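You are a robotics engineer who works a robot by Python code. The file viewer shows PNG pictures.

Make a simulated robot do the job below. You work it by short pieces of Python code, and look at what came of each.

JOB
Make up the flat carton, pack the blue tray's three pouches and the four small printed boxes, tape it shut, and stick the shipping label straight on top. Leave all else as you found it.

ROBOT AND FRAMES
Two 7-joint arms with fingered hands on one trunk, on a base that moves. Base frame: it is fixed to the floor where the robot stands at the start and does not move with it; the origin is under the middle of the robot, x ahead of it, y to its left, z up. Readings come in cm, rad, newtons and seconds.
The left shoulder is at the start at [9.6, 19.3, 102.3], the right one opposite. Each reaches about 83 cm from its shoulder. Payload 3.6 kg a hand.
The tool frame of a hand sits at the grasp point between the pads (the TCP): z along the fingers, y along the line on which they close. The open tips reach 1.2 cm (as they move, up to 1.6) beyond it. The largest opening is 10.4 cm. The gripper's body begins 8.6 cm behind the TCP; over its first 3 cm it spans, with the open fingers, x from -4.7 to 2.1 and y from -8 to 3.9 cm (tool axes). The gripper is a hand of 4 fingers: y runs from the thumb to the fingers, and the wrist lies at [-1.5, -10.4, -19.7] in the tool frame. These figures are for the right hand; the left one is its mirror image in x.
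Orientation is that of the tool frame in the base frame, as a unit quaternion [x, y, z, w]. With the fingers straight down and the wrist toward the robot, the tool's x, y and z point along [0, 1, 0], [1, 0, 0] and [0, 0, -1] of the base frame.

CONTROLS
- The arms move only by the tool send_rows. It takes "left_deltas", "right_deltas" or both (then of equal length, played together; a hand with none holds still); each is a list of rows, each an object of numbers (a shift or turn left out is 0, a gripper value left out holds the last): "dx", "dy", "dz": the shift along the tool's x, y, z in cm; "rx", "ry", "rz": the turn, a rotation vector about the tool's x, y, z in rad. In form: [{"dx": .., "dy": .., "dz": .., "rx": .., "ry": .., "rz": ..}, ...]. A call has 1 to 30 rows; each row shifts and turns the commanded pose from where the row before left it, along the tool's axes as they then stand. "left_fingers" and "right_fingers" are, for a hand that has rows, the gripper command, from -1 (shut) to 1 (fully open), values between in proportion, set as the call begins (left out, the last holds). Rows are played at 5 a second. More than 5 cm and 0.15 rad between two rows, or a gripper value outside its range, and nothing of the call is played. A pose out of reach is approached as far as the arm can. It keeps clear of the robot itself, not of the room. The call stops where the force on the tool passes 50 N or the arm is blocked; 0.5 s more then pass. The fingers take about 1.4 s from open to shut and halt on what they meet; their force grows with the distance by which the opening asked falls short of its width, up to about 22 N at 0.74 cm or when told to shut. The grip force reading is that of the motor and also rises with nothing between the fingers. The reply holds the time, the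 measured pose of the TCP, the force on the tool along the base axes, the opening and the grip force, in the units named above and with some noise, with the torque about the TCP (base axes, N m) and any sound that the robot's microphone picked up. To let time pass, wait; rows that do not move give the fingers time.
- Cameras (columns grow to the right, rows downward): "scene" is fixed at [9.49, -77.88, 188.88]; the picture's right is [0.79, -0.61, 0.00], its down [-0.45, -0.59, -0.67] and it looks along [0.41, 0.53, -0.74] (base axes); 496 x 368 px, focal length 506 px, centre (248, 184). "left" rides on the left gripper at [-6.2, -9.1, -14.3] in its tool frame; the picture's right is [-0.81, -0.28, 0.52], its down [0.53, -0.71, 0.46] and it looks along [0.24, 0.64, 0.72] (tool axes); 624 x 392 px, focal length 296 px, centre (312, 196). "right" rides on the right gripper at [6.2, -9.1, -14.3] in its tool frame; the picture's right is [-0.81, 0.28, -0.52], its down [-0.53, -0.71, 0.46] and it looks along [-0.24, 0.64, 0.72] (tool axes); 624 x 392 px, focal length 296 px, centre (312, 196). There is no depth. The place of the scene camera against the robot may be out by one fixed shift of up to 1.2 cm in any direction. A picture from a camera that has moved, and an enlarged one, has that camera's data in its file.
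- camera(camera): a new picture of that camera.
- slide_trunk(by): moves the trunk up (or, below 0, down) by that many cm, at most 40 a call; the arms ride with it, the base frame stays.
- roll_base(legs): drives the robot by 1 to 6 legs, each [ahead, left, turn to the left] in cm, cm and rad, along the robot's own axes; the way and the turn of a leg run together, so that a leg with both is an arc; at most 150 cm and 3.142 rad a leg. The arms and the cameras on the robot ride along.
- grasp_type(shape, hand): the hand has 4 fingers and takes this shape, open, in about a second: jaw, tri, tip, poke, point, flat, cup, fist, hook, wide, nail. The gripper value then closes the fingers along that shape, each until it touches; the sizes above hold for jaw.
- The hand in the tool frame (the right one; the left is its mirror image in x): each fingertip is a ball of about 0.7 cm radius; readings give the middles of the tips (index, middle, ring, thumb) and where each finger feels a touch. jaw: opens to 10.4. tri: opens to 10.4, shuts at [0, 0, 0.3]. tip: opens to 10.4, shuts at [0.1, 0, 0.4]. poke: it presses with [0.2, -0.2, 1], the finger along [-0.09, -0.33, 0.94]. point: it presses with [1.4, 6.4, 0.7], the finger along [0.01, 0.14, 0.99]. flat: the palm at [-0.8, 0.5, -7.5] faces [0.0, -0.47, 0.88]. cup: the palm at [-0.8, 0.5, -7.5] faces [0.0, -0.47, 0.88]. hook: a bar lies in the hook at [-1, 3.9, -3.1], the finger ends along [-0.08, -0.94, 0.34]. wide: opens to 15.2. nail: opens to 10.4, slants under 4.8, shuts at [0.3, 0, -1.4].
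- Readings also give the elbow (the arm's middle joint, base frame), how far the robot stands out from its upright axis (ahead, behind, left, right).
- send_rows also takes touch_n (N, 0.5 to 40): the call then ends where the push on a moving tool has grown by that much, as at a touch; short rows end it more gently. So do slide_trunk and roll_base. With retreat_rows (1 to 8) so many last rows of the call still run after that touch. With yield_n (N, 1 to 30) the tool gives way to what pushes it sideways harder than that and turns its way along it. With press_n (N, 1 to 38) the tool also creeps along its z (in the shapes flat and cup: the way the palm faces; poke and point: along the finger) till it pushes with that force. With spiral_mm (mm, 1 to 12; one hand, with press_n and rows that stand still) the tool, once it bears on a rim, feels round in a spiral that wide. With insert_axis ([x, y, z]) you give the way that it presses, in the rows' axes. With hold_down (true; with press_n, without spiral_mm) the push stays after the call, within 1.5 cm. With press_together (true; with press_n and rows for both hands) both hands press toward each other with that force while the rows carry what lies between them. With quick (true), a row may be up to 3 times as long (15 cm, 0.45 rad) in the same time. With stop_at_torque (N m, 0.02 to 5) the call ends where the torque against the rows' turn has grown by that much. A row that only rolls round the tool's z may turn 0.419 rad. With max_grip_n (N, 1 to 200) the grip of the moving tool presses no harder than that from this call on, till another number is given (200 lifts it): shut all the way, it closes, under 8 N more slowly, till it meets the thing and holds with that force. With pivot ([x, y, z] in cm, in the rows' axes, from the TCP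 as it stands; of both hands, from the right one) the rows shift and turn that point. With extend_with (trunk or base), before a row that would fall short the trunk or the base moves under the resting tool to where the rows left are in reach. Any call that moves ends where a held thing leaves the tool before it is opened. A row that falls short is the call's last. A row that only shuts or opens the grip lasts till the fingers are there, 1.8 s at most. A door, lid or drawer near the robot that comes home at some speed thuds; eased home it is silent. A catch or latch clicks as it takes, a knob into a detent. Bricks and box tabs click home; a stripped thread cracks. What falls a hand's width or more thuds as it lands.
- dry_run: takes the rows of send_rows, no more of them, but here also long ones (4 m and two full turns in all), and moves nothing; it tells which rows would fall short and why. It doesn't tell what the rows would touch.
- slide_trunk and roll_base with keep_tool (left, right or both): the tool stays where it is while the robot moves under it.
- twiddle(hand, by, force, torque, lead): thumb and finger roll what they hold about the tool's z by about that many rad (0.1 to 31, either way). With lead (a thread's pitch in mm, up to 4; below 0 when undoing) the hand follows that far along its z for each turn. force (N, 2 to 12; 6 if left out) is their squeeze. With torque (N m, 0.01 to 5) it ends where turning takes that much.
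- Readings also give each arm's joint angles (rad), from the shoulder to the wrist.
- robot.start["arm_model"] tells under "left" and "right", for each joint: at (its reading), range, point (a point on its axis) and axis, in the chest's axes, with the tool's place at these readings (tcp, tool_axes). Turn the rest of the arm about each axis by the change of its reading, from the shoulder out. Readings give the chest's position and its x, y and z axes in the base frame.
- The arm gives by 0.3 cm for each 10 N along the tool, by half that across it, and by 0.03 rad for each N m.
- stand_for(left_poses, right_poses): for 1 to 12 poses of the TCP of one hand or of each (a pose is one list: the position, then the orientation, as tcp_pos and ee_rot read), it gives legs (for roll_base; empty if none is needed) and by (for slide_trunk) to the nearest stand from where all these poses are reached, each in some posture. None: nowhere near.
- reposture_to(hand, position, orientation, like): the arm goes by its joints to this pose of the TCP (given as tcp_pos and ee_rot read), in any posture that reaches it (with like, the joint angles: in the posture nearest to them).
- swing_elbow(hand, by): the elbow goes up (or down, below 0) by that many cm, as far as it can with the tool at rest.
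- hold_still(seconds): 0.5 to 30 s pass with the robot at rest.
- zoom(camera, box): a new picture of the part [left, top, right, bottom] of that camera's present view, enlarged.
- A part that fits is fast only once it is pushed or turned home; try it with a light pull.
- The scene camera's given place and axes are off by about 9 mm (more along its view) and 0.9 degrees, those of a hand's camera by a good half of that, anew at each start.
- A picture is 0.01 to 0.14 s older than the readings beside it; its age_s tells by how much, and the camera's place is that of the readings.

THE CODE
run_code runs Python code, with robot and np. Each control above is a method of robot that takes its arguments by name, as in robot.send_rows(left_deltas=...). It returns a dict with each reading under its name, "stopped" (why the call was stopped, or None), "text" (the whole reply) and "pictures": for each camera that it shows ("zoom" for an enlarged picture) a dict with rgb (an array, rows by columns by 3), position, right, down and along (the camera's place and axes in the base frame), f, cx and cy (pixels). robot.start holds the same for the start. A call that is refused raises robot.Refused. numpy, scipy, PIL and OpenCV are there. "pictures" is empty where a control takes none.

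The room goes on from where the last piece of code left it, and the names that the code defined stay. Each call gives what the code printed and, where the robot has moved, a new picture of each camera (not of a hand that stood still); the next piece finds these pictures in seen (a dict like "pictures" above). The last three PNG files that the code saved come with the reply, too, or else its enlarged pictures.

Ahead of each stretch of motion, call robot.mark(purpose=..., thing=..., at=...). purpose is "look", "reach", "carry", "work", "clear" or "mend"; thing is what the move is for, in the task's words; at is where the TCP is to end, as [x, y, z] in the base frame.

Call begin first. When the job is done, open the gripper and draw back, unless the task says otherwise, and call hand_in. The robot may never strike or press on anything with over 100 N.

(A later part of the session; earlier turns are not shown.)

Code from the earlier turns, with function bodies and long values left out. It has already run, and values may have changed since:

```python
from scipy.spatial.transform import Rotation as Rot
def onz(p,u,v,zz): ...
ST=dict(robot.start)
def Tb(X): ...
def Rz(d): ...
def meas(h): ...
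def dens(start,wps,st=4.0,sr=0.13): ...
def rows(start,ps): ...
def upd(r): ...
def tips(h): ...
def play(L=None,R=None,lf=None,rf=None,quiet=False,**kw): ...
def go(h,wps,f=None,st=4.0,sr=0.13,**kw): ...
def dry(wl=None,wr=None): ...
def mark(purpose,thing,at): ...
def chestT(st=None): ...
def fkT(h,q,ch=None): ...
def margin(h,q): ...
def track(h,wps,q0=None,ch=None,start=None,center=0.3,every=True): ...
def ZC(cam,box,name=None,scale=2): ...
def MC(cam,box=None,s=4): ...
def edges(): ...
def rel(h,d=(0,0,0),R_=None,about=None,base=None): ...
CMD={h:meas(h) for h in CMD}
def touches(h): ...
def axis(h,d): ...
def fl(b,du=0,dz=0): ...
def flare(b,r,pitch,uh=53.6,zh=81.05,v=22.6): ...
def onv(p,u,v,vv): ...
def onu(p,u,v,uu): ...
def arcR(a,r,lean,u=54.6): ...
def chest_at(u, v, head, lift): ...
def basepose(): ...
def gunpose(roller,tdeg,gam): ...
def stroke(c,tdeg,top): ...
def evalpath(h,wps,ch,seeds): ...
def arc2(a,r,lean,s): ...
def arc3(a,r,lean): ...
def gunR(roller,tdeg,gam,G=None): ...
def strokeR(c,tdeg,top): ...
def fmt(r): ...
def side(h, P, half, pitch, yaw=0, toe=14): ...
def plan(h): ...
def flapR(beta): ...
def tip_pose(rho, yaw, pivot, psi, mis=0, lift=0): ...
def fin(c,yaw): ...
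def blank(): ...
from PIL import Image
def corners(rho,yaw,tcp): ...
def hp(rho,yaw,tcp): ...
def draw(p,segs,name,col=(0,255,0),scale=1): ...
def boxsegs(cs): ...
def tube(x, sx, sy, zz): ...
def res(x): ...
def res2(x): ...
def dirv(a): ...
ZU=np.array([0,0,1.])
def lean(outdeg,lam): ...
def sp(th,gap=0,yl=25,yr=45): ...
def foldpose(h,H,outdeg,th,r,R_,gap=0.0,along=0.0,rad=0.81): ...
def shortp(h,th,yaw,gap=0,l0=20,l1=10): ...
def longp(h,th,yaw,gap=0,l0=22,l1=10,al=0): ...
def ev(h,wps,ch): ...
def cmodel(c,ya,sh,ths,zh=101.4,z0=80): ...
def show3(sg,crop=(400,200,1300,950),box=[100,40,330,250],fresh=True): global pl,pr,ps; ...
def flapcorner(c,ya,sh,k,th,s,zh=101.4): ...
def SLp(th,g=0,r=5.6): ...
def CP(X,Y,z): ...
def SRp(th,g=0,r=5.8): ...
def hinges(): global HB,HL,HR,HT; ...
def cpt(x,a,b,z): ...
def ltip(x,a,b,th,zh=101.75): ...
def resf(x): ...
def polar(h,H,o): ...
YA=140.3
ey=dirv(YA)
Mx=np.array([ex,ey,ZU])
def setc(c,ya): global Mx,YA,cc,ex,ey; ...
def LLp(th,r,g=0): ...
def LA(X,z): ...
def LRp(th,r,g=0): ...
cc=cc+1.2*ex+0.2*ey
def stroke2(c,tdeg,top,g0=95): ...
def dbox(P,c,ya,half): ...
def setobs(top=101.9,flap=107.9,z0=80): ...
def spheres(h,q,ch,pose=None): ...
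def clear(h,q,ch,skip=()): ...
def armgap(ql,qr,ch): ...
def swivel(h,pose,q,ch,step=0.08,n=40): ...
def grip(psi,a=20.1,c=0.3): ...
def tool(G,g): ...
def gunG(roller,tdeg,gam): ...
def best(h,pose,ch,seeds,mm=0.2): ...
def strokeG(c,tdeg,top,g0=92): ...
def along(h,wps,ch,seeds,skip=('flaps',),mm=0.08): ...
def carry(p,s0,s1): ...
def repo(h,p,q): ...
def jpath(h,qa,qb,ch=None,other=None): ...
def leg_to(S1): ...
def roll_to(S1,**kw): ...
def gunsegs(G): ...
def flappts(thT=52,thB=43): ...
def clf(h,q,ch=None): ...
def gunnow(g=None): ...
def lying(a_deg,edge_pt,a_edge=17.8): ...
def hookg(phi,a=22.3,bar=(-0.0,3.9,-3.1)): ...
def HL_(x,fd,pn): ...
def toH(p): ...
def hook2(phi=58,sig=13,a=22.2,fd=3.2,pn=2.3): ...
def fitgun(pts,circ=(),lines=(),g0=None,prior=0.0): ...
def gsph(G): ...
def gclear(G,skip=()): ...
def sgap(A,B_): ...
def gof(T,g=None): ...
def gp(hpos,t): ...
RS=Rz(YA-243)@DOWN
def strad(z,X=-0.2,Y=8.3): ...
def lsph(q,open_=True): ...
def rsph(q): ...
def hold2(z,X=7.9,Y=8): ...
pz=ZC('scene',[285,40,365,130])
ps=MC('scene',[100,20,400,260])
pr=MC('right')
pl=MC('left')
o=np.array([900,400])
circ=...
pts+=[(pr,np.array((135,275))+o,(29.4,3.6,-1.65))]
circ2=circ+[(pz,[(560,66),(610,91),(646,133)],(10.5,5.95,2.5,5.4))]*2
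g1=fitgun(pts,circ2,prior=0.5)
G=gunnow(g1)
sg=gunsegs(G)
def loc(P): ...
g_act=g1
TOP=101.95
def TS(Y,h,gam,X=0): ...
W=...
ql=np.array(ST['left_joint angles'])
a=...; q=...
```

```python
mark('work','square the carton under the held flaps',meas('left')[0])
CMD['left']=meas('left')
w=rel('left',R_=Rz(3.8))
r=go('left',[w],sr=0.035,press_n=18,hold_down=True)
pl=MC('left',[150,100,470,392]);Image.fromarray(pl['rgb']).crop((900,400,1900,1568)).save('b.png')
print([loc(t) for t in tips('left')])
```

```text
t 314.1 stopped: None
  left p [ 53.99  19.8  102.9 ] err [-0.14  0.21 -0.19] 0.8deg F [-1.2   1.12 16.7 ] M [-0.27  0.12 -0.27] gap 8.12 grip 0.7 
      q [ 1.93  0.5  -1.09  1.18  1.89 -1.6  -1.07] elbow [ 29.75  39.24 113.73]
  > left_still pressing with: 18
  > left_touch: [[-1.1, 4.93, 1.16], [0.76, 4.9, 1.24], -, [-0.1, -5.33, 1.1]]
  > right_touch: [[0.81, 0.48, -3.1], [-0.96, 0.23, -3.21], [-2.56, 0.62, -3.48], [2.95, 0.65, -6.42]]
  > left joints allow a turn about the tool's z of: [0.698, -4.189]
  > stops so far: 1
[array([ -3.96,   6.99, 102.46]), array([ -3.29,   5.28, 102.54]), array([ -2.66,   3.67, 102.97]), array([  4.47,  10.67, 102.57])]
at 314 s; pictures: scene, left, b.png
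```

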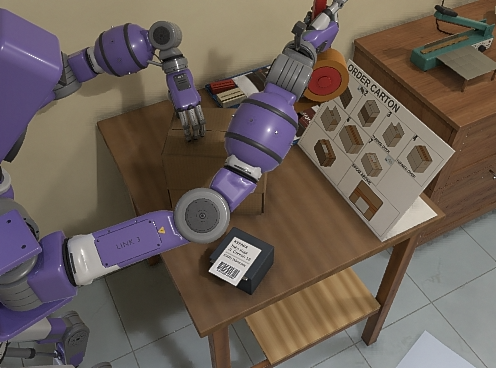

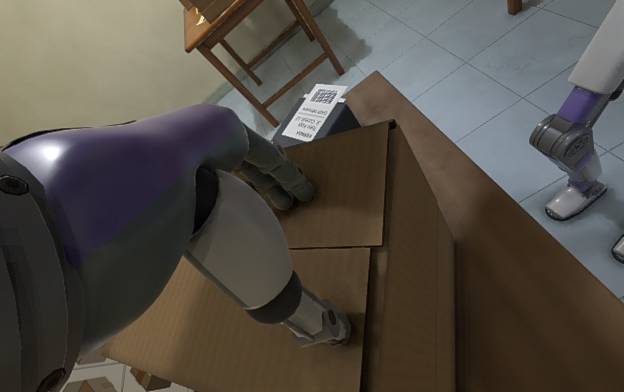

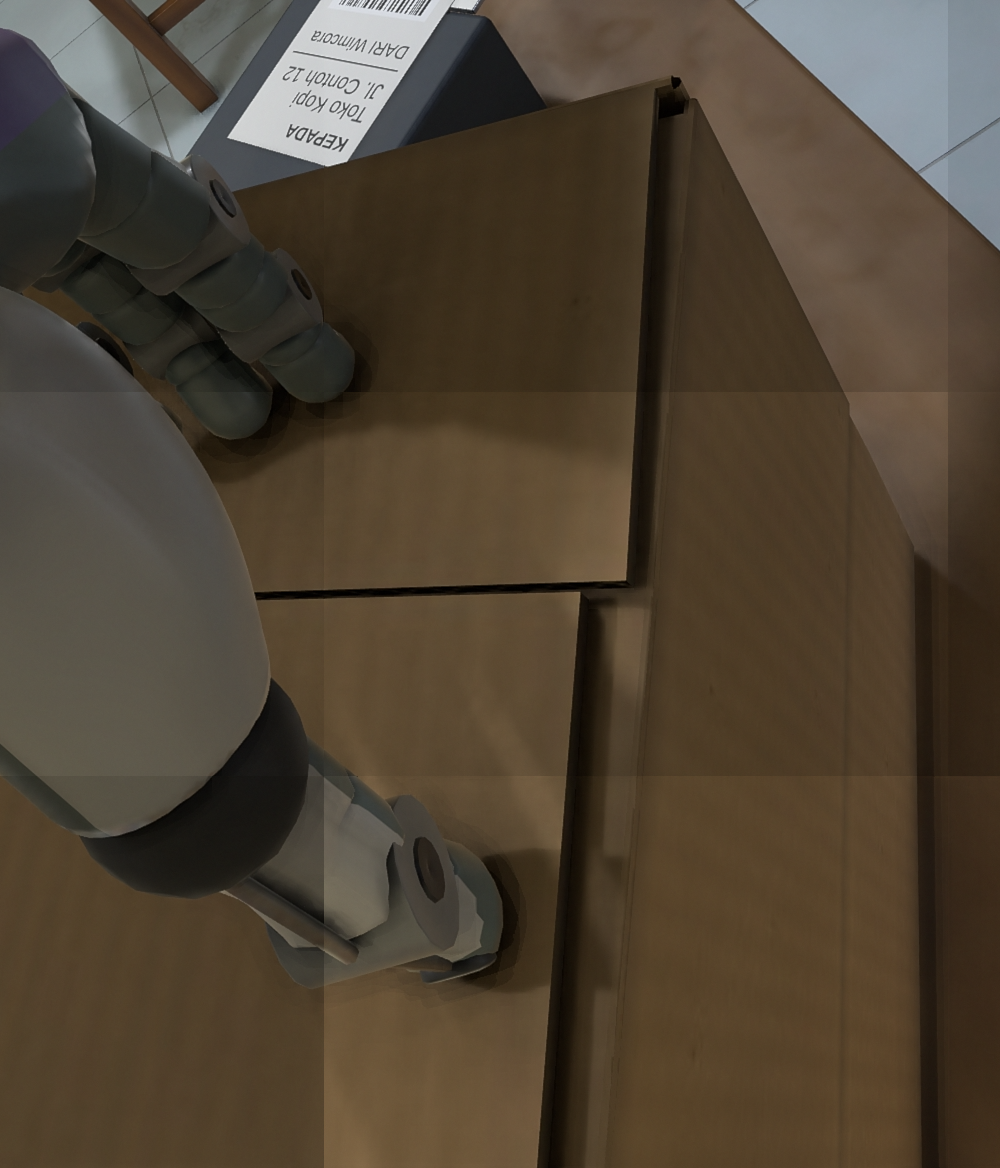

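```python
pl=MC('left');ps=MC('scene',[140,80,300,220])
for n,uv in [('seam near',(1505,988)),('seam',(1160,995)),('wall top a',(1595,500)),('wall top c',(1522,1400))]:
    print(n,loc(onz(pl,*uv,101.85)))
S=[(CP(0,-12.8,TOP),CP(0,12.8,TOP))]+cmodel(cc,YA,-2,[None,None,None,None],101.6)
draw(pl,S,'b.png');Image.open('b.png').crop((300,400,1900,1568)).save('b.png')
draw(ps,S,'a.png');Image.open('a.png').crop((600,380,1100,880)).resize((1250,1250),Image.LANCZOS).save('a.png')
```

```text
seam near [ -0.09  12.44 101.85]
seam [ -0.03   6.34 101.85]
wall top a [ -8.61  13.3  101.85]
wall top c [  5.02  13.08 101.85]
at 314 s; pictures: b.png, a.png
```

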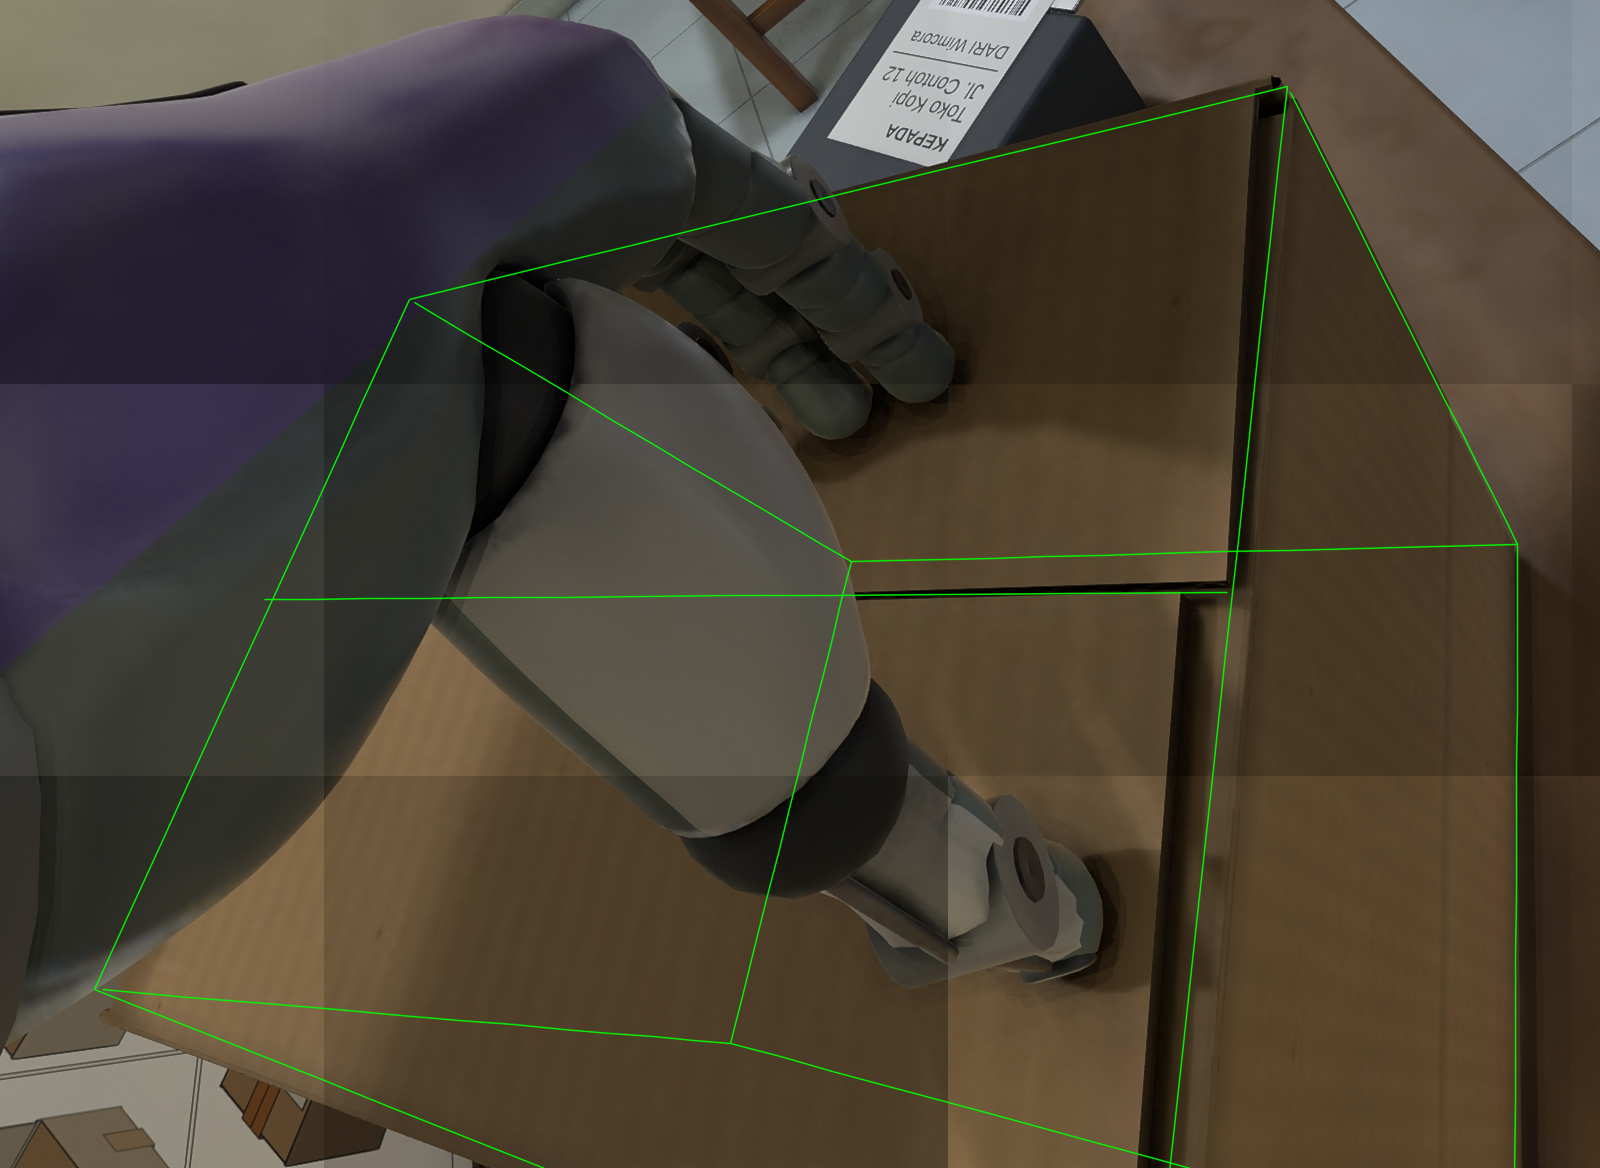

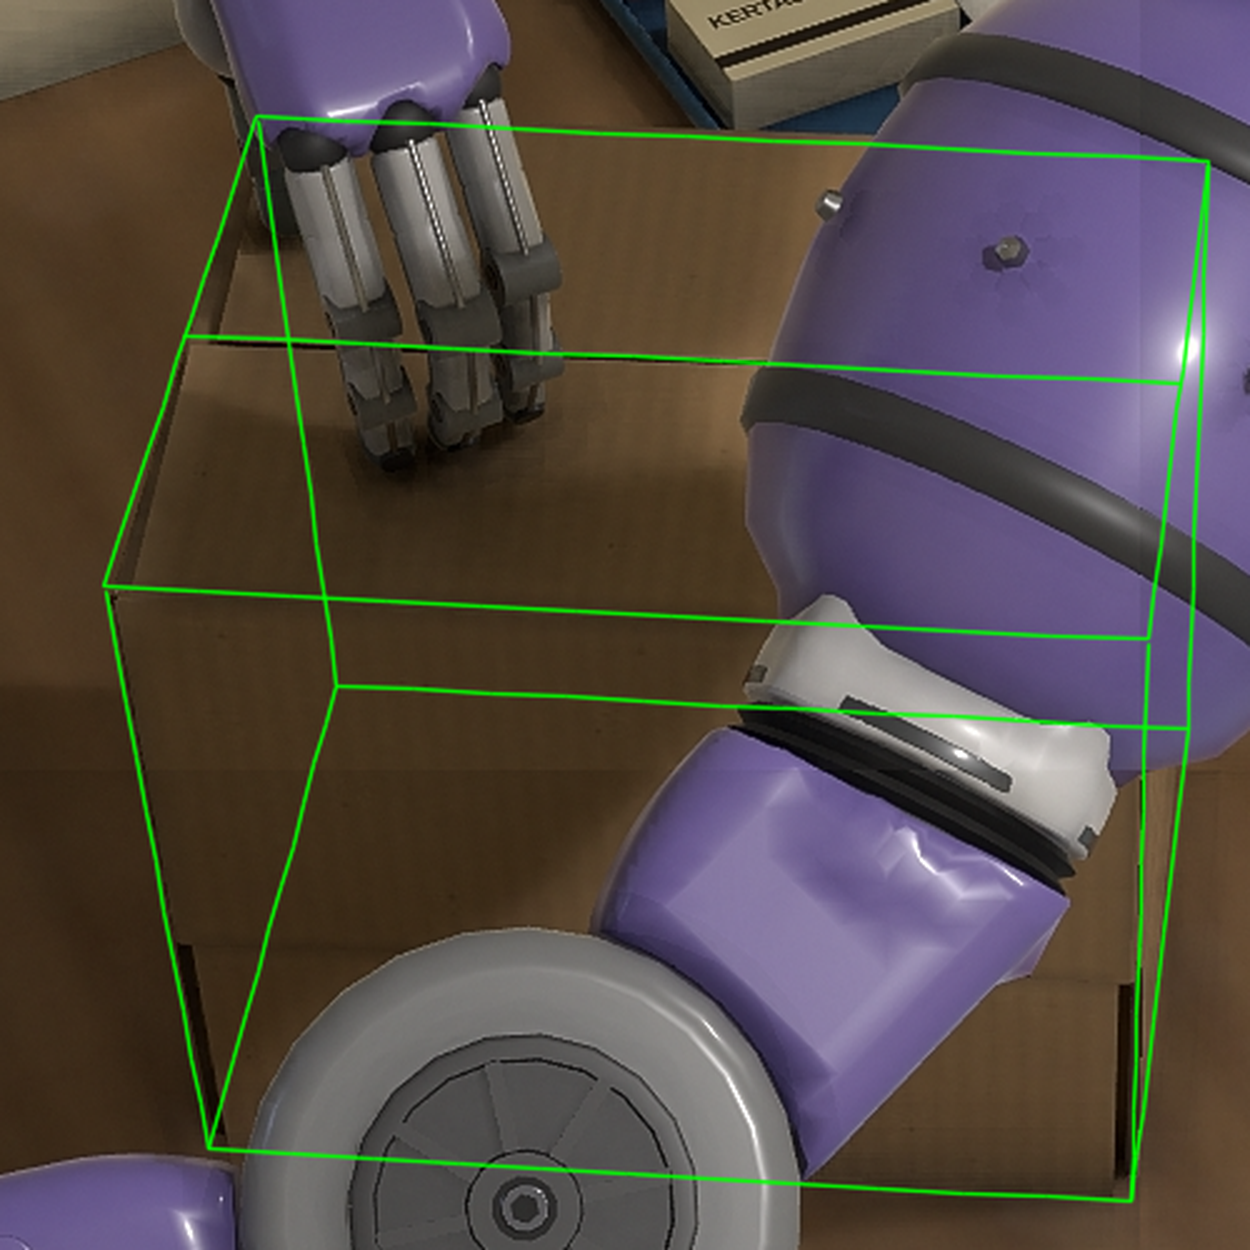

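```python
setc(cc[:2],147.85);setobs(101.9,None)
mark('reach','tape gun roller to the carton end wall',TS(-14.2,-5,92)[0])
r=go('right',[TS(-17.3,2,92),TS(-15.8,-4.6,92)],st=3.2)
ps=MC('scene',[200,40,400,220]);G=gunnow()
draw(ps,gunsegs(G),'a.png');Image.open('a.png').crop((850,250,1450,850)).resize((1200,1200),Image.LANCZOS).save('a.png')
print(loc(G[0]),[round(x,2) for x in Mx@Tb(ST['right_force'])])
```

```text
t 316.5 stopped: None
  right p [ 79.19   8.87 122.24] err [ 0.04 -0.05  0.19] 0.1deg F [-0.21  0.07 -3.9 ] M [ 0.21 -0.03 -0.05] gap 1.51 grip 22.2 
      q [ 1.78  0.43 -0.9   1.15  0.82 -0.36  2.16] elbow [ 40.59 -22.03 110.07]
  > left_still pressing with: 18
  > left_touch: [[-1.02, 5.25, 1.1], [0.82, 4.67, 1.1], -, [-0.17, -5.5, 1.03]]
  > right_touch: [[0.66, 0.47, -3.05], [-0.87, 0.03, -3.24], [-2.67, 0.54, -3.61], [2.9, 0.73, -6.44]]
  > right joints allow a turn about the tool's z of: [1.047, -1.222]
  > stops so far: 1
[ -0.01 -15.9   97.53] [np.float64(-0.06), np.float64(0.22), np.float64(-3.9)]
at 317 s; pictures: scene, right, a.png
```

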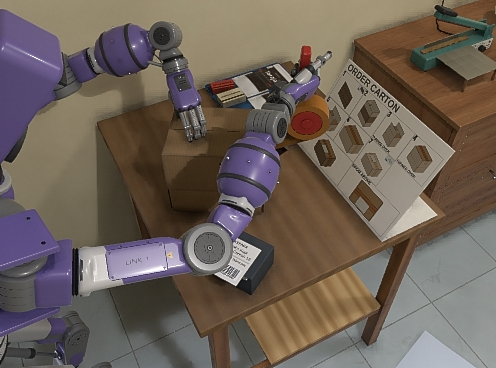

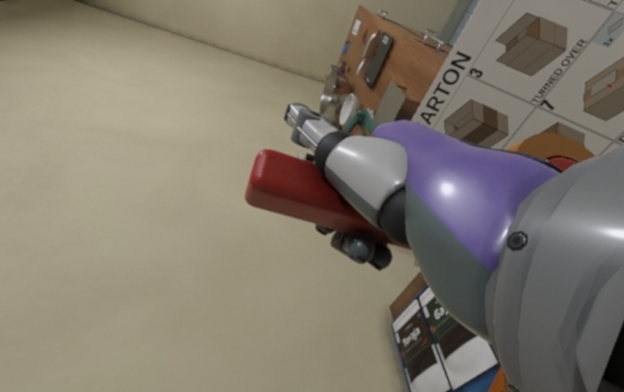

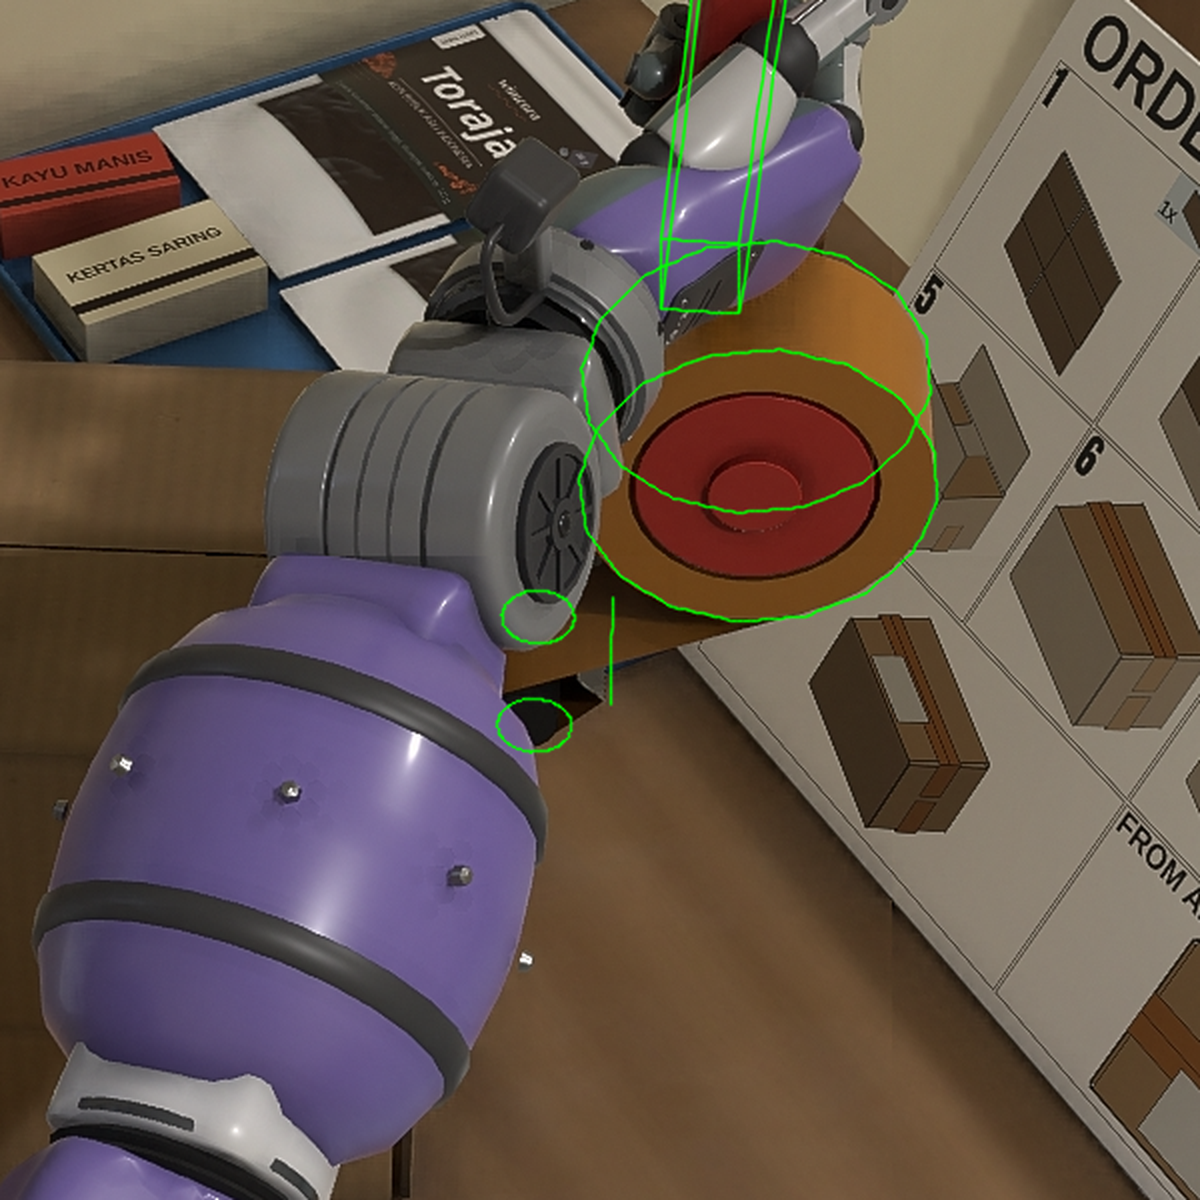

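```python
def gst():
    G=gunnow();F=Mx@Tb(ST['right_force']);M=Mx@Tb(ST['right_moment'])
    print('roller',loc(G[0])-[0,0,TOP],'gam %.1f'%np.degrees(np.arctan2(G[1][2,0],G[1][:,0]@ey)),'F',F.round(2),'M',M.round(2),'| left F',(Mx@Tb(ST['left_force'])).round(1))
mark('work','press the tape end on the carton wall',TS(-14.0,-5,92)[0])
r=go('right',[TS(-13.2,-5,92)],st=0.45,touch_n=2.5);gst()
pz=ZC('scene',[250,100,330,160],'a.png')
```

```text
t 318.2 stopped: stopped in row 6 (right hand): the force on the tool changed by as much as was asked; the commanded pose now lies on the row's line, as far along as the tool got
  right p [ 77.5    9.99 121.82] err [ 0.55 -0.31  0.17] 1.1deg F [ 1.76 -1.43 -4.1 ] M [ 0.02 -0.31  0.02] gap 1.48 grip 22.1 
      q [ 1.72  0.42 -0.83  1.24  0.68 -0.41  2.23] elbow [ 40.33 -21.82 108.32]
  > left_still pressing with: 18
  > left_touch: [[-0.96, 5.18, 1.04], [0.73, 4.71, 1.13], -, [-0.11, -5.53, 1.01]]
  > right_touch: [[0.75, 0.44, -3.08], [-0.97, 0.17, -3.34], [-2.6, 0.38, -3.59], [2.87, 0.7, -6.45]]
  > right joints allow a turn about the tool's z of: [1.222, -1.222]
  > stops so far: 1
  > stopped in row 6 (right hand): the force on the tool changed by as much as was asked; the commanded pose now lies on the row's line, as far along as the tool got
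roller [  0.11 -14.29  -4.89] gam 91.0 F [-0.27 -2.25 -4.1 ] M [-0.25 -0.18  0.02] | left F [ 0.1  0.1 17.4]
at 318 s; pictures: scene, right, a.png
```

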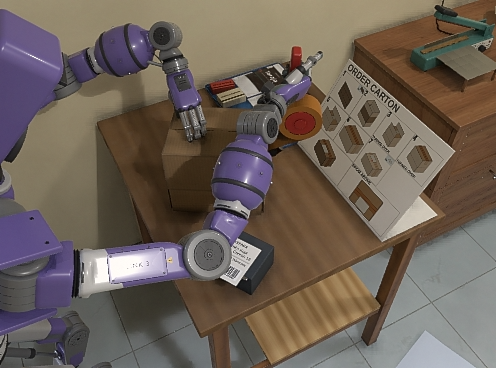

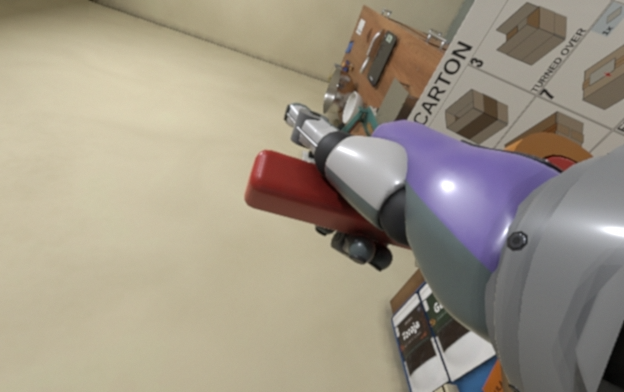

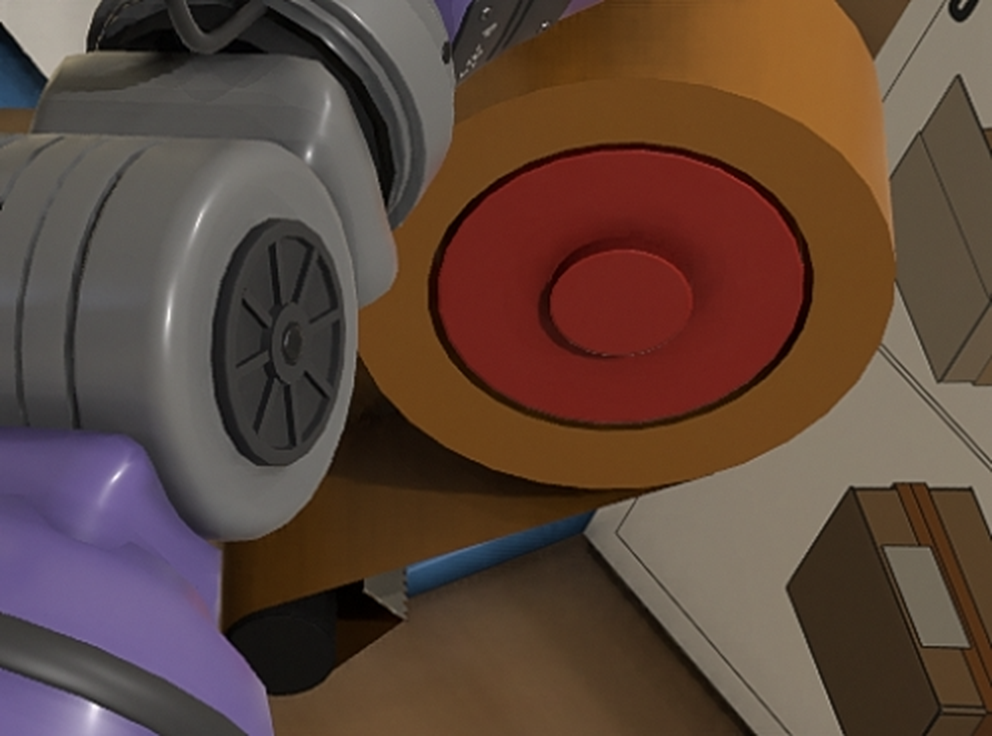

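```python
r=upd(robot.hold_still(seconds=0.5));gst();print(r['text'][:1500])
print(clear('right',np.array(ST['right_joint angles']),chestT()))
```

```text
roller [  0.07 -14.26  -4.91] gam 91.1 F [ 0.57 -1.24 -3.9 ] M [-0.23 -0.22  0.04] | left F [-1.   0.6 17.6]
clock: 318.8
left_tcp_pos: [56.56, 10.21, 102.86]
left_ee_rot: [0.995, -0.1, 0.003, 0.004]
left_force: [-1.1, -0.4, 17.6]
left_mean force: [-0.15, 0.17, 17.38]
left_still pressing with: 18
left_moment: [0.0, -0.02, -0.13]
left_finger_gap: 7.98
left_grasp_force: 0.7
left_shape: jaw
left_fingertips: [[-0.64, 4.83, 0.38], [1.09, 4.76, 0.3], [2.75, 5.02, -0.01], [0.28, -4.91, 0.31]]
left_touch: [[-0.93, 5.15, 1.1], [0.76, 4.74, 1.03], -, [-0.13, -5.48, 1.06]]
left_joint angles: [1.927, 0.503, -1.093, 1.187, 1.883, -1.599, -1.063]
left_elbow: [35.88, 33.73, 113.73]
right_tcp_pos: [78.09, -3.05, 121.79]
right_ee_rot: [0.573, 0.251, 0.613, -0.482]
right_force: [1.3, -0.4, -3.9]
right_mean force: [0.99, -0.68, -4.5]
right_moment: [0.01, -0.32, 0.04]
right_finger_gap: 1.48
right_grasp_force: 22.1
right_shape: hook
right_fingertips: [[0.61, 0.49, -2.73], [-1.04, -1.03, -4.34], [-2.63, -0.46, -3.91], [5.12, 4.74, -4.39]]
right_touch: [[0.78, 0.46, -3.03], [-0.79, 0.12, -3.28], [-2.53, 0.5, -3.53], [2.91, 0.7, -6.39]]
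right_joint angles: [1.719, 0.419, -0.834, 1.243, 0.686, -0.412, 2.227]
right_elbow: [36.12, -28.04, 108.53]
trunk travel left (down, up): [-39.9, 13.7]
robot x, y, heading: [0.35, 1.5, 0.005]
stands out: [81.4, 26.0, 39.7, 37.9]
chest position: [5.78, 1.42, 117.53]
chest axes: [[0.8806, 0.0046, -0.4739], [-0.0051, 1.0, 0.0003], [0.4739, 0.0021, 0.8806]]
stops so far: 1
(13.4, 'carton', 11)
at 319 s; pictures: scene
```

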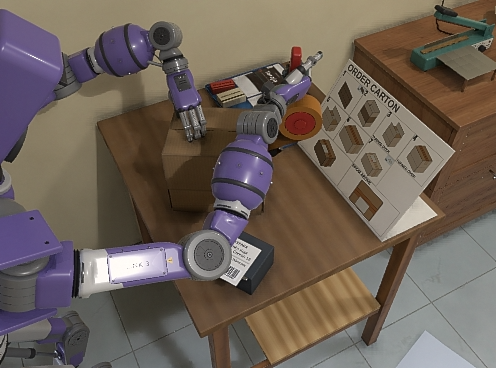

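```python
def gor(wps,st=4.0,sr=0.13,axis_=None,**kw):
    if axis_ is not None: kw['insert_axis']=[float(x) for x in CMD['right'][1].T@np.array(axis_)]
    ps_=dens(CMD['right'],wps,st,sr);Rl=ps_[-1][1]
    r=play(R=ps_,quiet=True,**kw)
    if 'press_n' in kw and not r['stopped']: CMD['right']=(meas('right')[0],Rl)
    for l in r['text'].split('\n'):
        if not l.startswith(('left_','right_','clock','trunk','robot x','stands','chest','right joints','left joints')) or 'mean' in l: print('  >',l)
    gst();return r
CMD['right']=(meas('right')[0],TS(-14,-5,92)[1])
c0=CMD['right'];sh=lambda dy,dz:(c0[0]+dy*ey+dz*ZU,c0[1])
mark('work','roll the tape up the end wall',sh(0.4,4)[0])
r=gor([sh(0.35,0),sh(0.4,0.01),sh(0.45,0.02),sh(0.45,0.3),sh(0.45,3.9)],st=0.6,axis_=ey,press_n=3.5)
pz=ZC('scene',[250,95,330,155],'a.png');draw(pz,gunsegs(gunnow()),'a.png')
```

```text
> stops so far: 1
roller [ -0.17 -14.1   -0.96] gam 90.4 F [ 0.44 -2.15 -4.5 ] M [-0.58 -0.18  0.09] | left F [ 0.4  0.9 18.3]
at 321 s; pictures: scene, right, a.png
```

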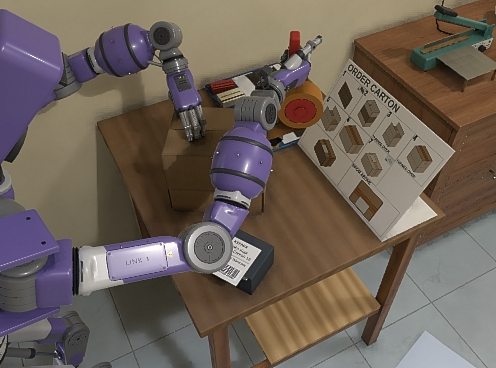

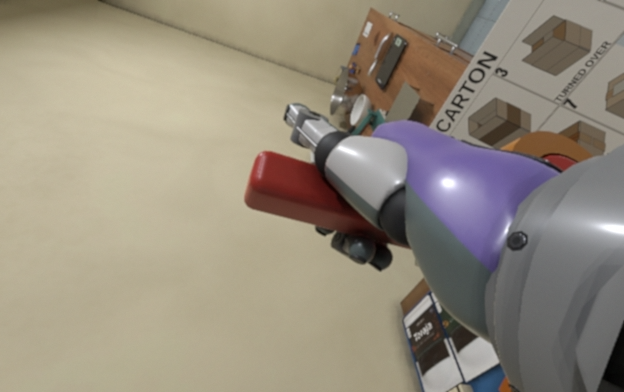

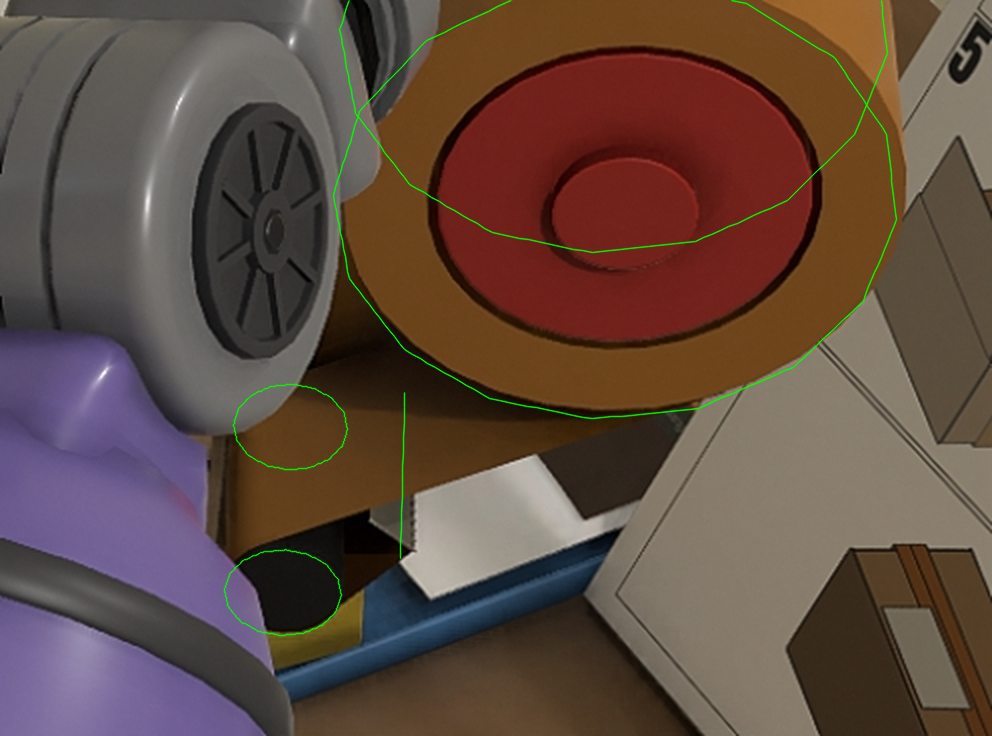

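```python
pz=ZC('scene',[255,120,295,150],'a.png');Image.fromarray(np.clip((pz['rgb']/255.)**0.6*255,0,255).astype('uint8')).save('a.png')
pr=MC('right',[400,250,624,392]);Image.fromarray(pr['rgb']).crop((1500,900,2496,1568)).save('b.png')
print(robot.start['text'][:3000] if 'text' in robot.start else robot.start.keys())
```

```text
clock: 0.0
left_tcp_pos: [54.92, 2.33, 109.25]
left_ee_rot: [0.707, 0.707, -0.001, -0.001]
left_force: [1.0, -0.5, 0.0]
left_moment: [-0.01, 0.0, 0.04]
left_finger_gap: 10.39
left_grasp_force: 0.0
left_shape: jaw
left_fingertips: [[-0.54, 5.77, 0.3], [1.19, 5.92, 0.41], [2.81, 5.99, 0.04], [0.0, -5.89, 0.24]]
left_joint angles: [2.443, 0.29, -0.969, 1.574, 1.133, -2.011, 1.063]
left_elbow: [38.99, 26.15, 110.93]
right_tcp_pos: [37.34, -46.74, 99.56]
right_ee_rot: [0.707, 0.707, -0.001, 0.0]
right_force: [-0.1, -0.5, 0.9]
right_moment: [-0.03, -0.03, -0.01]
right_finger_gap: 10.38
right_grasp_force: 0.0
right_shape: jaw
right_fingertips: [[0.53, 5.89, 0.28], [-1.09, 5.88, 0.41], [-2.79, 5.87, -0.05], [0.0, -5.91, 0.2]]
right_joint angles: [1.098, 2.56, -0.712, 1.981, -0.475, 0.675, 2.674]
right_elbow: [0.7, -38.14, 125.89]
trunk travel left (down, up): [-25.0, 28.6]
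robot x, y, heading: [-0.22, -0.18, 0.008]
stands out: [62.5, 29.2, 33.3, 54.5]
chest position: [7.93, -0.06, 103.52]
chest axes: [[0.8012, 0.0, -0.5984], [0.0, 1.0, 0.0], [0.5984, 0.0, 0.8012]]
at 321 s; pictures: a.png, b.png
```

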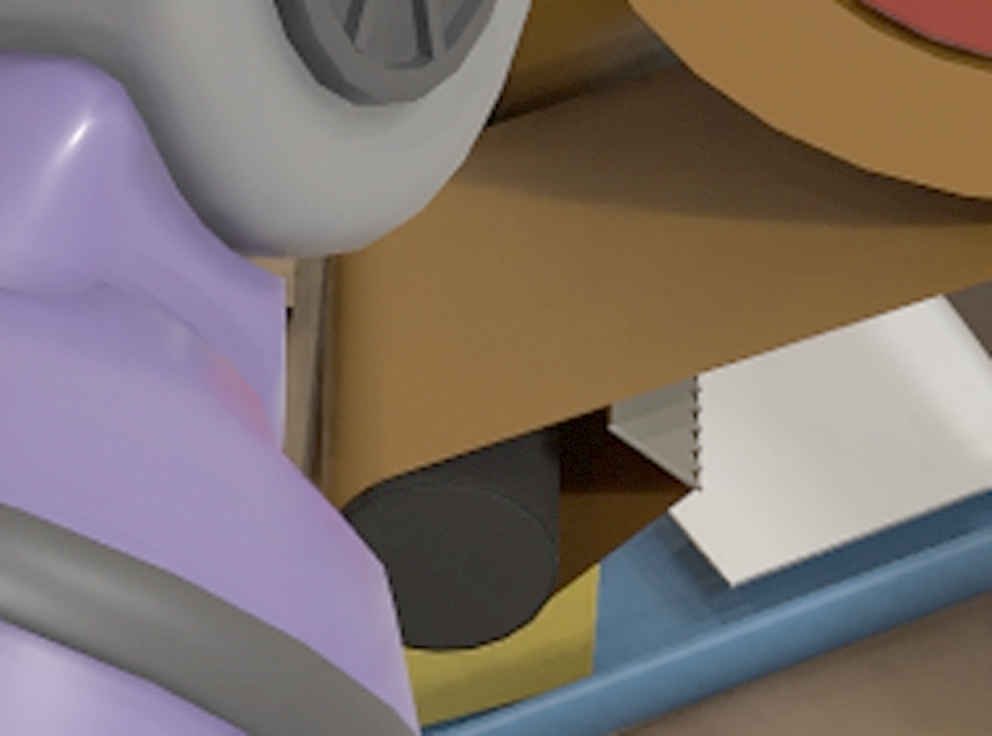

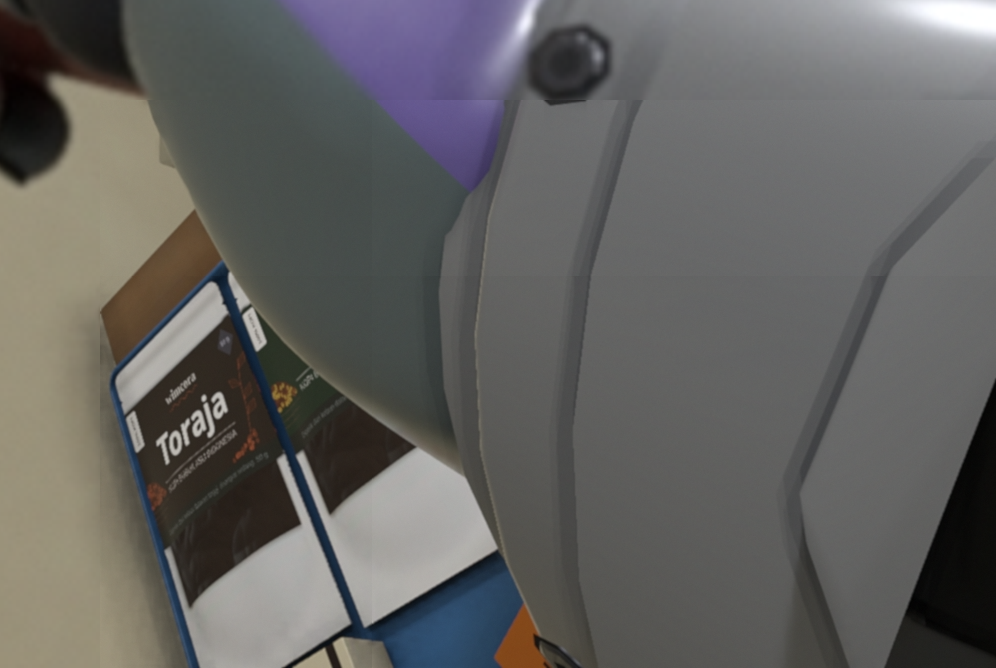

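```python
for gam in (115,125,135,145):
    W=[TS(-15.3,-1,95),TS(-15.3,-5.3,gam),TS(-14.1,-5.3,gam),TS(-14.1,-0.5,gam),TS(-13,1.2,gam-12),TS(-7,1.2,95),TS(-3,1.2,85)]
    q=np.array(ST['right_joint angles']);a=CMD['right'];print(gam)
    for w in W:
        q=track('right',[w],q0=q,start=a,every=False);a=w
        e=np.linalg.norm(fkT('right',q)[0]-w[0])
        print('  ',q.round(2),'e %.2f m %.2f'%(e,margin('right',q)),clear('right',q,chestT()),'gun',gclear(gof(w),skip=('carton',)))
    r=robot.dry_run(right_deltas=rows(CMD['right'],W));print(r['text'][:300])
blank()
```

```text
115
   [ 1.79  0.35 -0.71  1.1   0.88 -0.5   2.  ] e 0.00 m 0.75 (16.9, 'carton', 8) gun (6.7, 'card')
   [ 1.88  0.19 -0.5   0.5   1.39 -0.55  1.47] e 0.00 m 0.46 (10.6, 'card', 12) gun (3.2, 'card')
   [ 1.82  0.23 -0.55  0.66  1.29 -0.55  1.65] e 0.00 m 0.63 (11.3, 'card', 12) gun (4.2, 'card')
   [ 1.91  0.22 -0.53  0.62  1.24 -0.61  1.7 ] e 0.00 m 0.58 (14.8, 'card', 12) gun (4.6, 'card')
   [ 1.8   0.27 -0.54  1.04  0.88 -0.65  1.97] e 0.00 m 0.67 (17.6, 'carton', 8) gun (7.9, 'card')
   [ 1.59  0.11 -0.34  1.45  0.47 -0.87  2.02] e 0.00 m 0.51 (12.3, 'label', 4) gun (14.0, 'card')
   [ 1.48  0.03 -0.39  1.7   0.26 -0.95  2.01] e 0.00 m 0.43 (10.2, 'label', 4) gun (19.0, 'card')
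every row is in reach
right fingertips at the last pose, as now bent (base frame): [[67.0, 3.6, 128.0], [64.9, 3.2, 126.4], [65.4, 3.7, 124.8], [70.3, -0.7, 131.5]]
125
   [ 1.79  0.35 -0.71  1.1   0.88 -0.5   2.  ] e 0.00 m 0.75 (16.9, 'carton', 8) gun (6.7, 'card')
   [ 1.87  0.2  -0.67  0.43  1.63 -0.58  1.53] e 5.13 m 0.40 (8.6, 'card', 12) gun (2.3, 'card')
   [ 1.89  0.22 -0.77  0.45  1.7  -0.55  1.55] e 3.39 m 0.42 (8.8, 'card', 12) gun (3.3, 'card')
   [ 1.97  0.23 -0.82  0.44  1.66 -0.59  1.66] e 3.57 m 0.41 (11.5, 'card', 12) gun (3.3, 'card')
   [ 1.96  0.33 -0.86  0.78  1.32 -0.52  1.94] e 0.00 m 0.73 (17.4, 'card', 12) gun (6.5, 'card')
   [ 1.6   0.14 -0.38  1.45  0.48 -0.85  2.06] e 0.00 m 0.54 (12.6, 'label', 4) gun (14.0, 'card')
   [ 1.48  0.03 -0.4   1.7   0.26 -0.95  2.02] e 0.00 m 0.43 (10.2, 'label', 4) gun (19.0, 'card')
right hand would fall short: row 2, 3, 4 (row 2: the arm is stretched; short by 4.0 cm and 0.122 rad; another posture of the arm reaches the last pose; with extend_with the robot looks for a place from which the rows are in reach)
right fingertips at the last pose, as now bent (base frame): [[67.0, 
135
   [ 1.79  0.35 -0.71  1.1   0.88 -0.5   2.  ] e 0.00 m 0.75 (16.9, 'carton', 8) gun (6.7, 'card')
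   [ 1.82  0.2  -0.68  0.43  1.67 -0.65  1.64] e 9.46 m 0.40 (8.5, 'card', 12) gun (1.7, 'card')
   [ 1.83  0.2  -0.69  0.43  1.67 -0.64  1.65] e 7.88 m 0.40 (8.4, 'card', 12) gun (2.5, 'card')
   [ 1.91  0.22 -0.77  0.43  1.67 -0.67  1.75] e 7.68 m 0.40 (9.6, 'card', 12) gun (2.7, 'card')
   [ 2.1   0.14 -0.67  0.19  1.62 -0.62  1.48] e 0.10 m 0.16 (14.1, 'card', 12) gun (4.8, 'card')
   [ 1.6   0.14 -0.38  1.45  0.48 -0.85  2.06] e 0.00 m 0.54 (12.6, 'label', 4) gun (14.0, 'card')
   [ 1.48  0.03 -0.39  1.7   0.26 -0.95  2.02] e 0.00 m 0.43 (10.2, 'label', 4) gun (19.0, 'card')
right hand would fall short: row 2, 3, 4, 5 (row 2: the arm is stretched; short by 8.1 cm and 0.279 rad; another posture of the arm reaches the last pose; with extend_with the robot looks for a place from which the rows are in reach)
right fingertips at the last pose, as now bent (base frame): [[67.
145
   [ 1.79  0.35 -0.71  1.1   0.88 -0.5   2.  ] e 0.00 m 0.75 (16.9, 'carton', 8) gun (6.7, 'card')
   [ 1.77  0.2  -0.66  0.43  1.68 -0.72  1.75] e 12.85 m 0.40 (6.5, 'carton', 11) gun (-1.7, 'card')
   [ 1.78  0.2  -0.67  0.43  1.68 -0.71  1.76] e 11.41 m 0.40 (6.6, 'carton', 11) gun (-1.0, 'card')
   [ 1.86  0.22 -0.74  0.43  1.68 -0.74  1.85] e 10.89 m 0.40 (9.2, 'card', 12) gun (2.5, 'card')
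   [ 1.97  0.23 -0.82  0.43  1.66 -0.65  1.78] e 5.55 m 0.40 (11.0, 'card', 12) gun (3.7, 'card')
   [ 1.59  0.13 -0.37  1.45  0.48 -0.85  2.05] e 0.00 m 0.54 (12.6, 'label', 4) gun (14.0, 'card')
   [ 1.48  0.03 -0.39  1.7   0.26 -0.95  2.02] e 0.00 m 0.43 (10.2, 'label', 4) gun (19.0, 'card')
right hand would fall short: row 2, 3, 4, 5 (row 2: the arm is stretched; short by 11.8 cm and 0.436 rad; another posture of the arm reaches the last pose; with extend_with the robot looks for a place from which the rows are in reach)
right fingertips at the last pose, as now bent (base frame): [[67
at 321 s; pictures: scene, x.png
```

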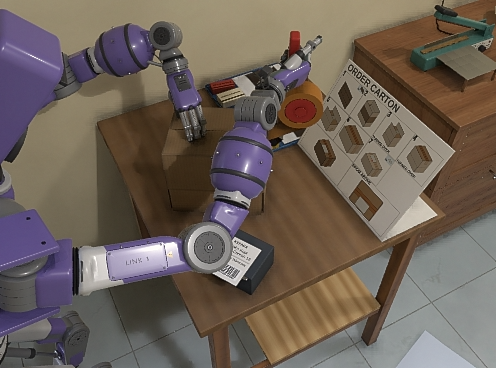

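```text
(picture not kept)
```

```python
mark('mend','stick the tape end on the carton wall',TS(-14.1,-5.2,113)[0])
r=gor([TS(-15.2,-1.2,94),TS(-15.1,-5.2,113),TS(-14.4,-5.2,113)],st=3)
c0=CMD['right']
def still(n,p=None): 
    p=p or CMD['right'];return [p]*n
def gor2(ps_,axis_=None,**kw):
    if axis_ is not None: kw['insert_axis']=[float(x) for x in CMD['right'][1].T@np.array(axis_)]
    Rl=ps_[-1][1];r=play(R=ps_,quiet=True,**kw)
    if 'press_n' in kw and not r['stopped']: CMD['right']=(meas('right')[0],Rl)
    for l in r['text'].split('\n'):
        if not l.startswith(('left_','right_','clock','trunk','robot x','stands','chest','right joints','left joints','stops so')) or 'right_mean' in l: print('  >',l)
    gst();return r
r=gor2([sh(0.3,0),sh(0.6,0),sh(0.8,0)]+still(6,sh(0.8,0)),axis_=ey,press_n=5)
pz=ZC('scene',[250,95,330,155],'a.png');draw(pz,gunsegs(gunnow()),'a.png')
```

```text
> stops so far: 1
roller [ -0.05 -14.34  -5.39] gam 112.6 F [-0.22  1.15 -3.7 ] M [-0.09 -0.17  0.02] | left F [-1.1  0.2 16.6]
  > right_mean force: [2.76, -2.7, -3.96]
  > heard: rip
roller [ -0.28 -13.86  -5.38] gam 111.2 F [-0.83 -4.63 -3.7 ] M [-0.86 -0.13  0.1 ] | left F [ 0.2  0.1 17.8]
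at 325 s; pictures: scene, right, a.png
```

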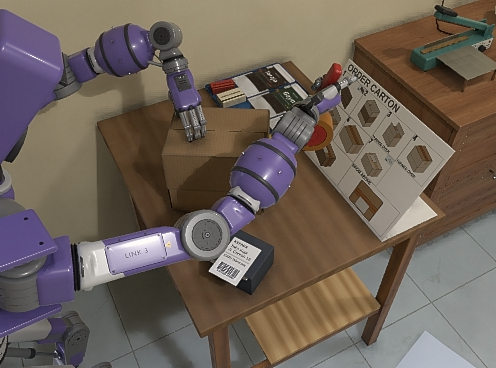

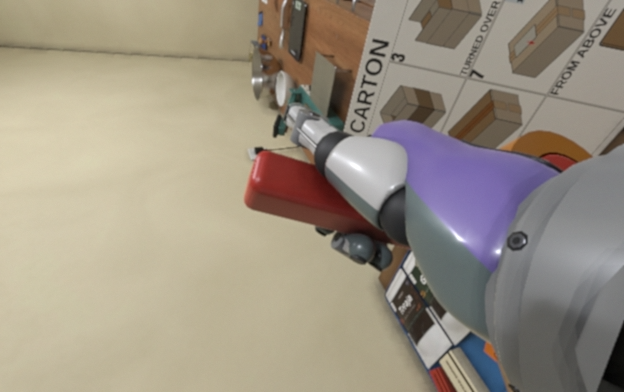

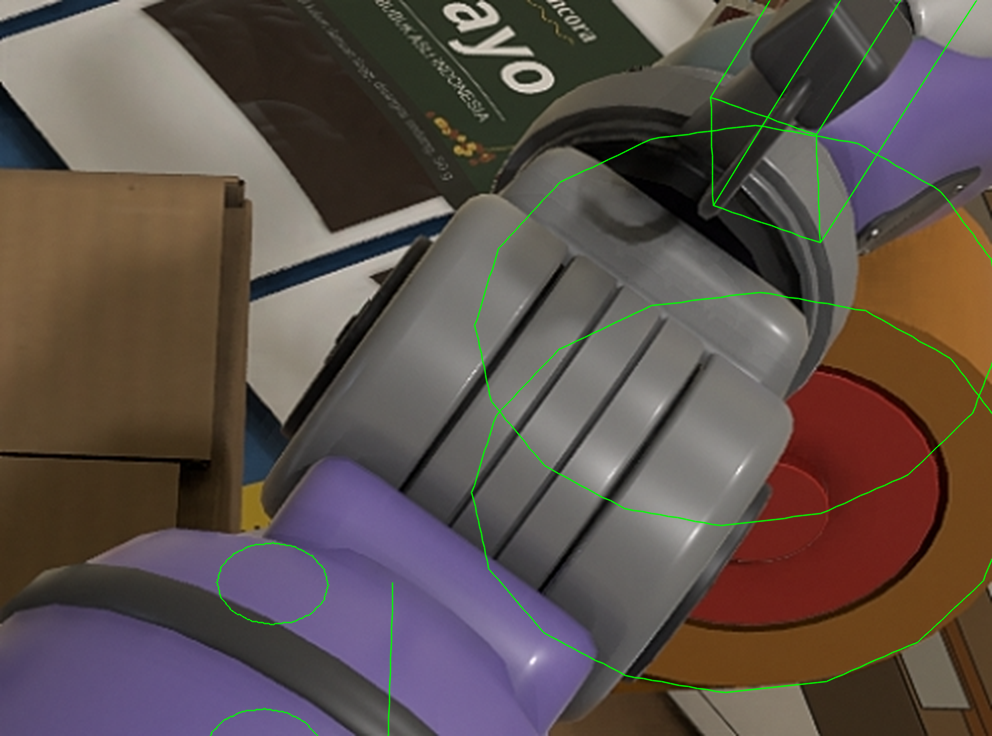

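```python
c0=CMD['right']
mark('work','roll the tape up the end wall',sh(0,4.8)[0])
r=gor([sh(0,4.8)],st=0.7,axis_=ey,press_n=4.5)
pz=ZC('scene',[250,95,330,155],'a.png');draw(pz,gunsegs(gunnow()),'a.png')
```

```text
> heard: rip
  > stops so far: 1
roller [ -0.22 -13.8   -1.  ] gam 111.2 F [ 0.63 -3.86 -4.2 ] M [-0.93 -0.17  0.14] | left F [-0.9  1.2 17.7]
at 327 s; pictures: scene, right, a.png
```

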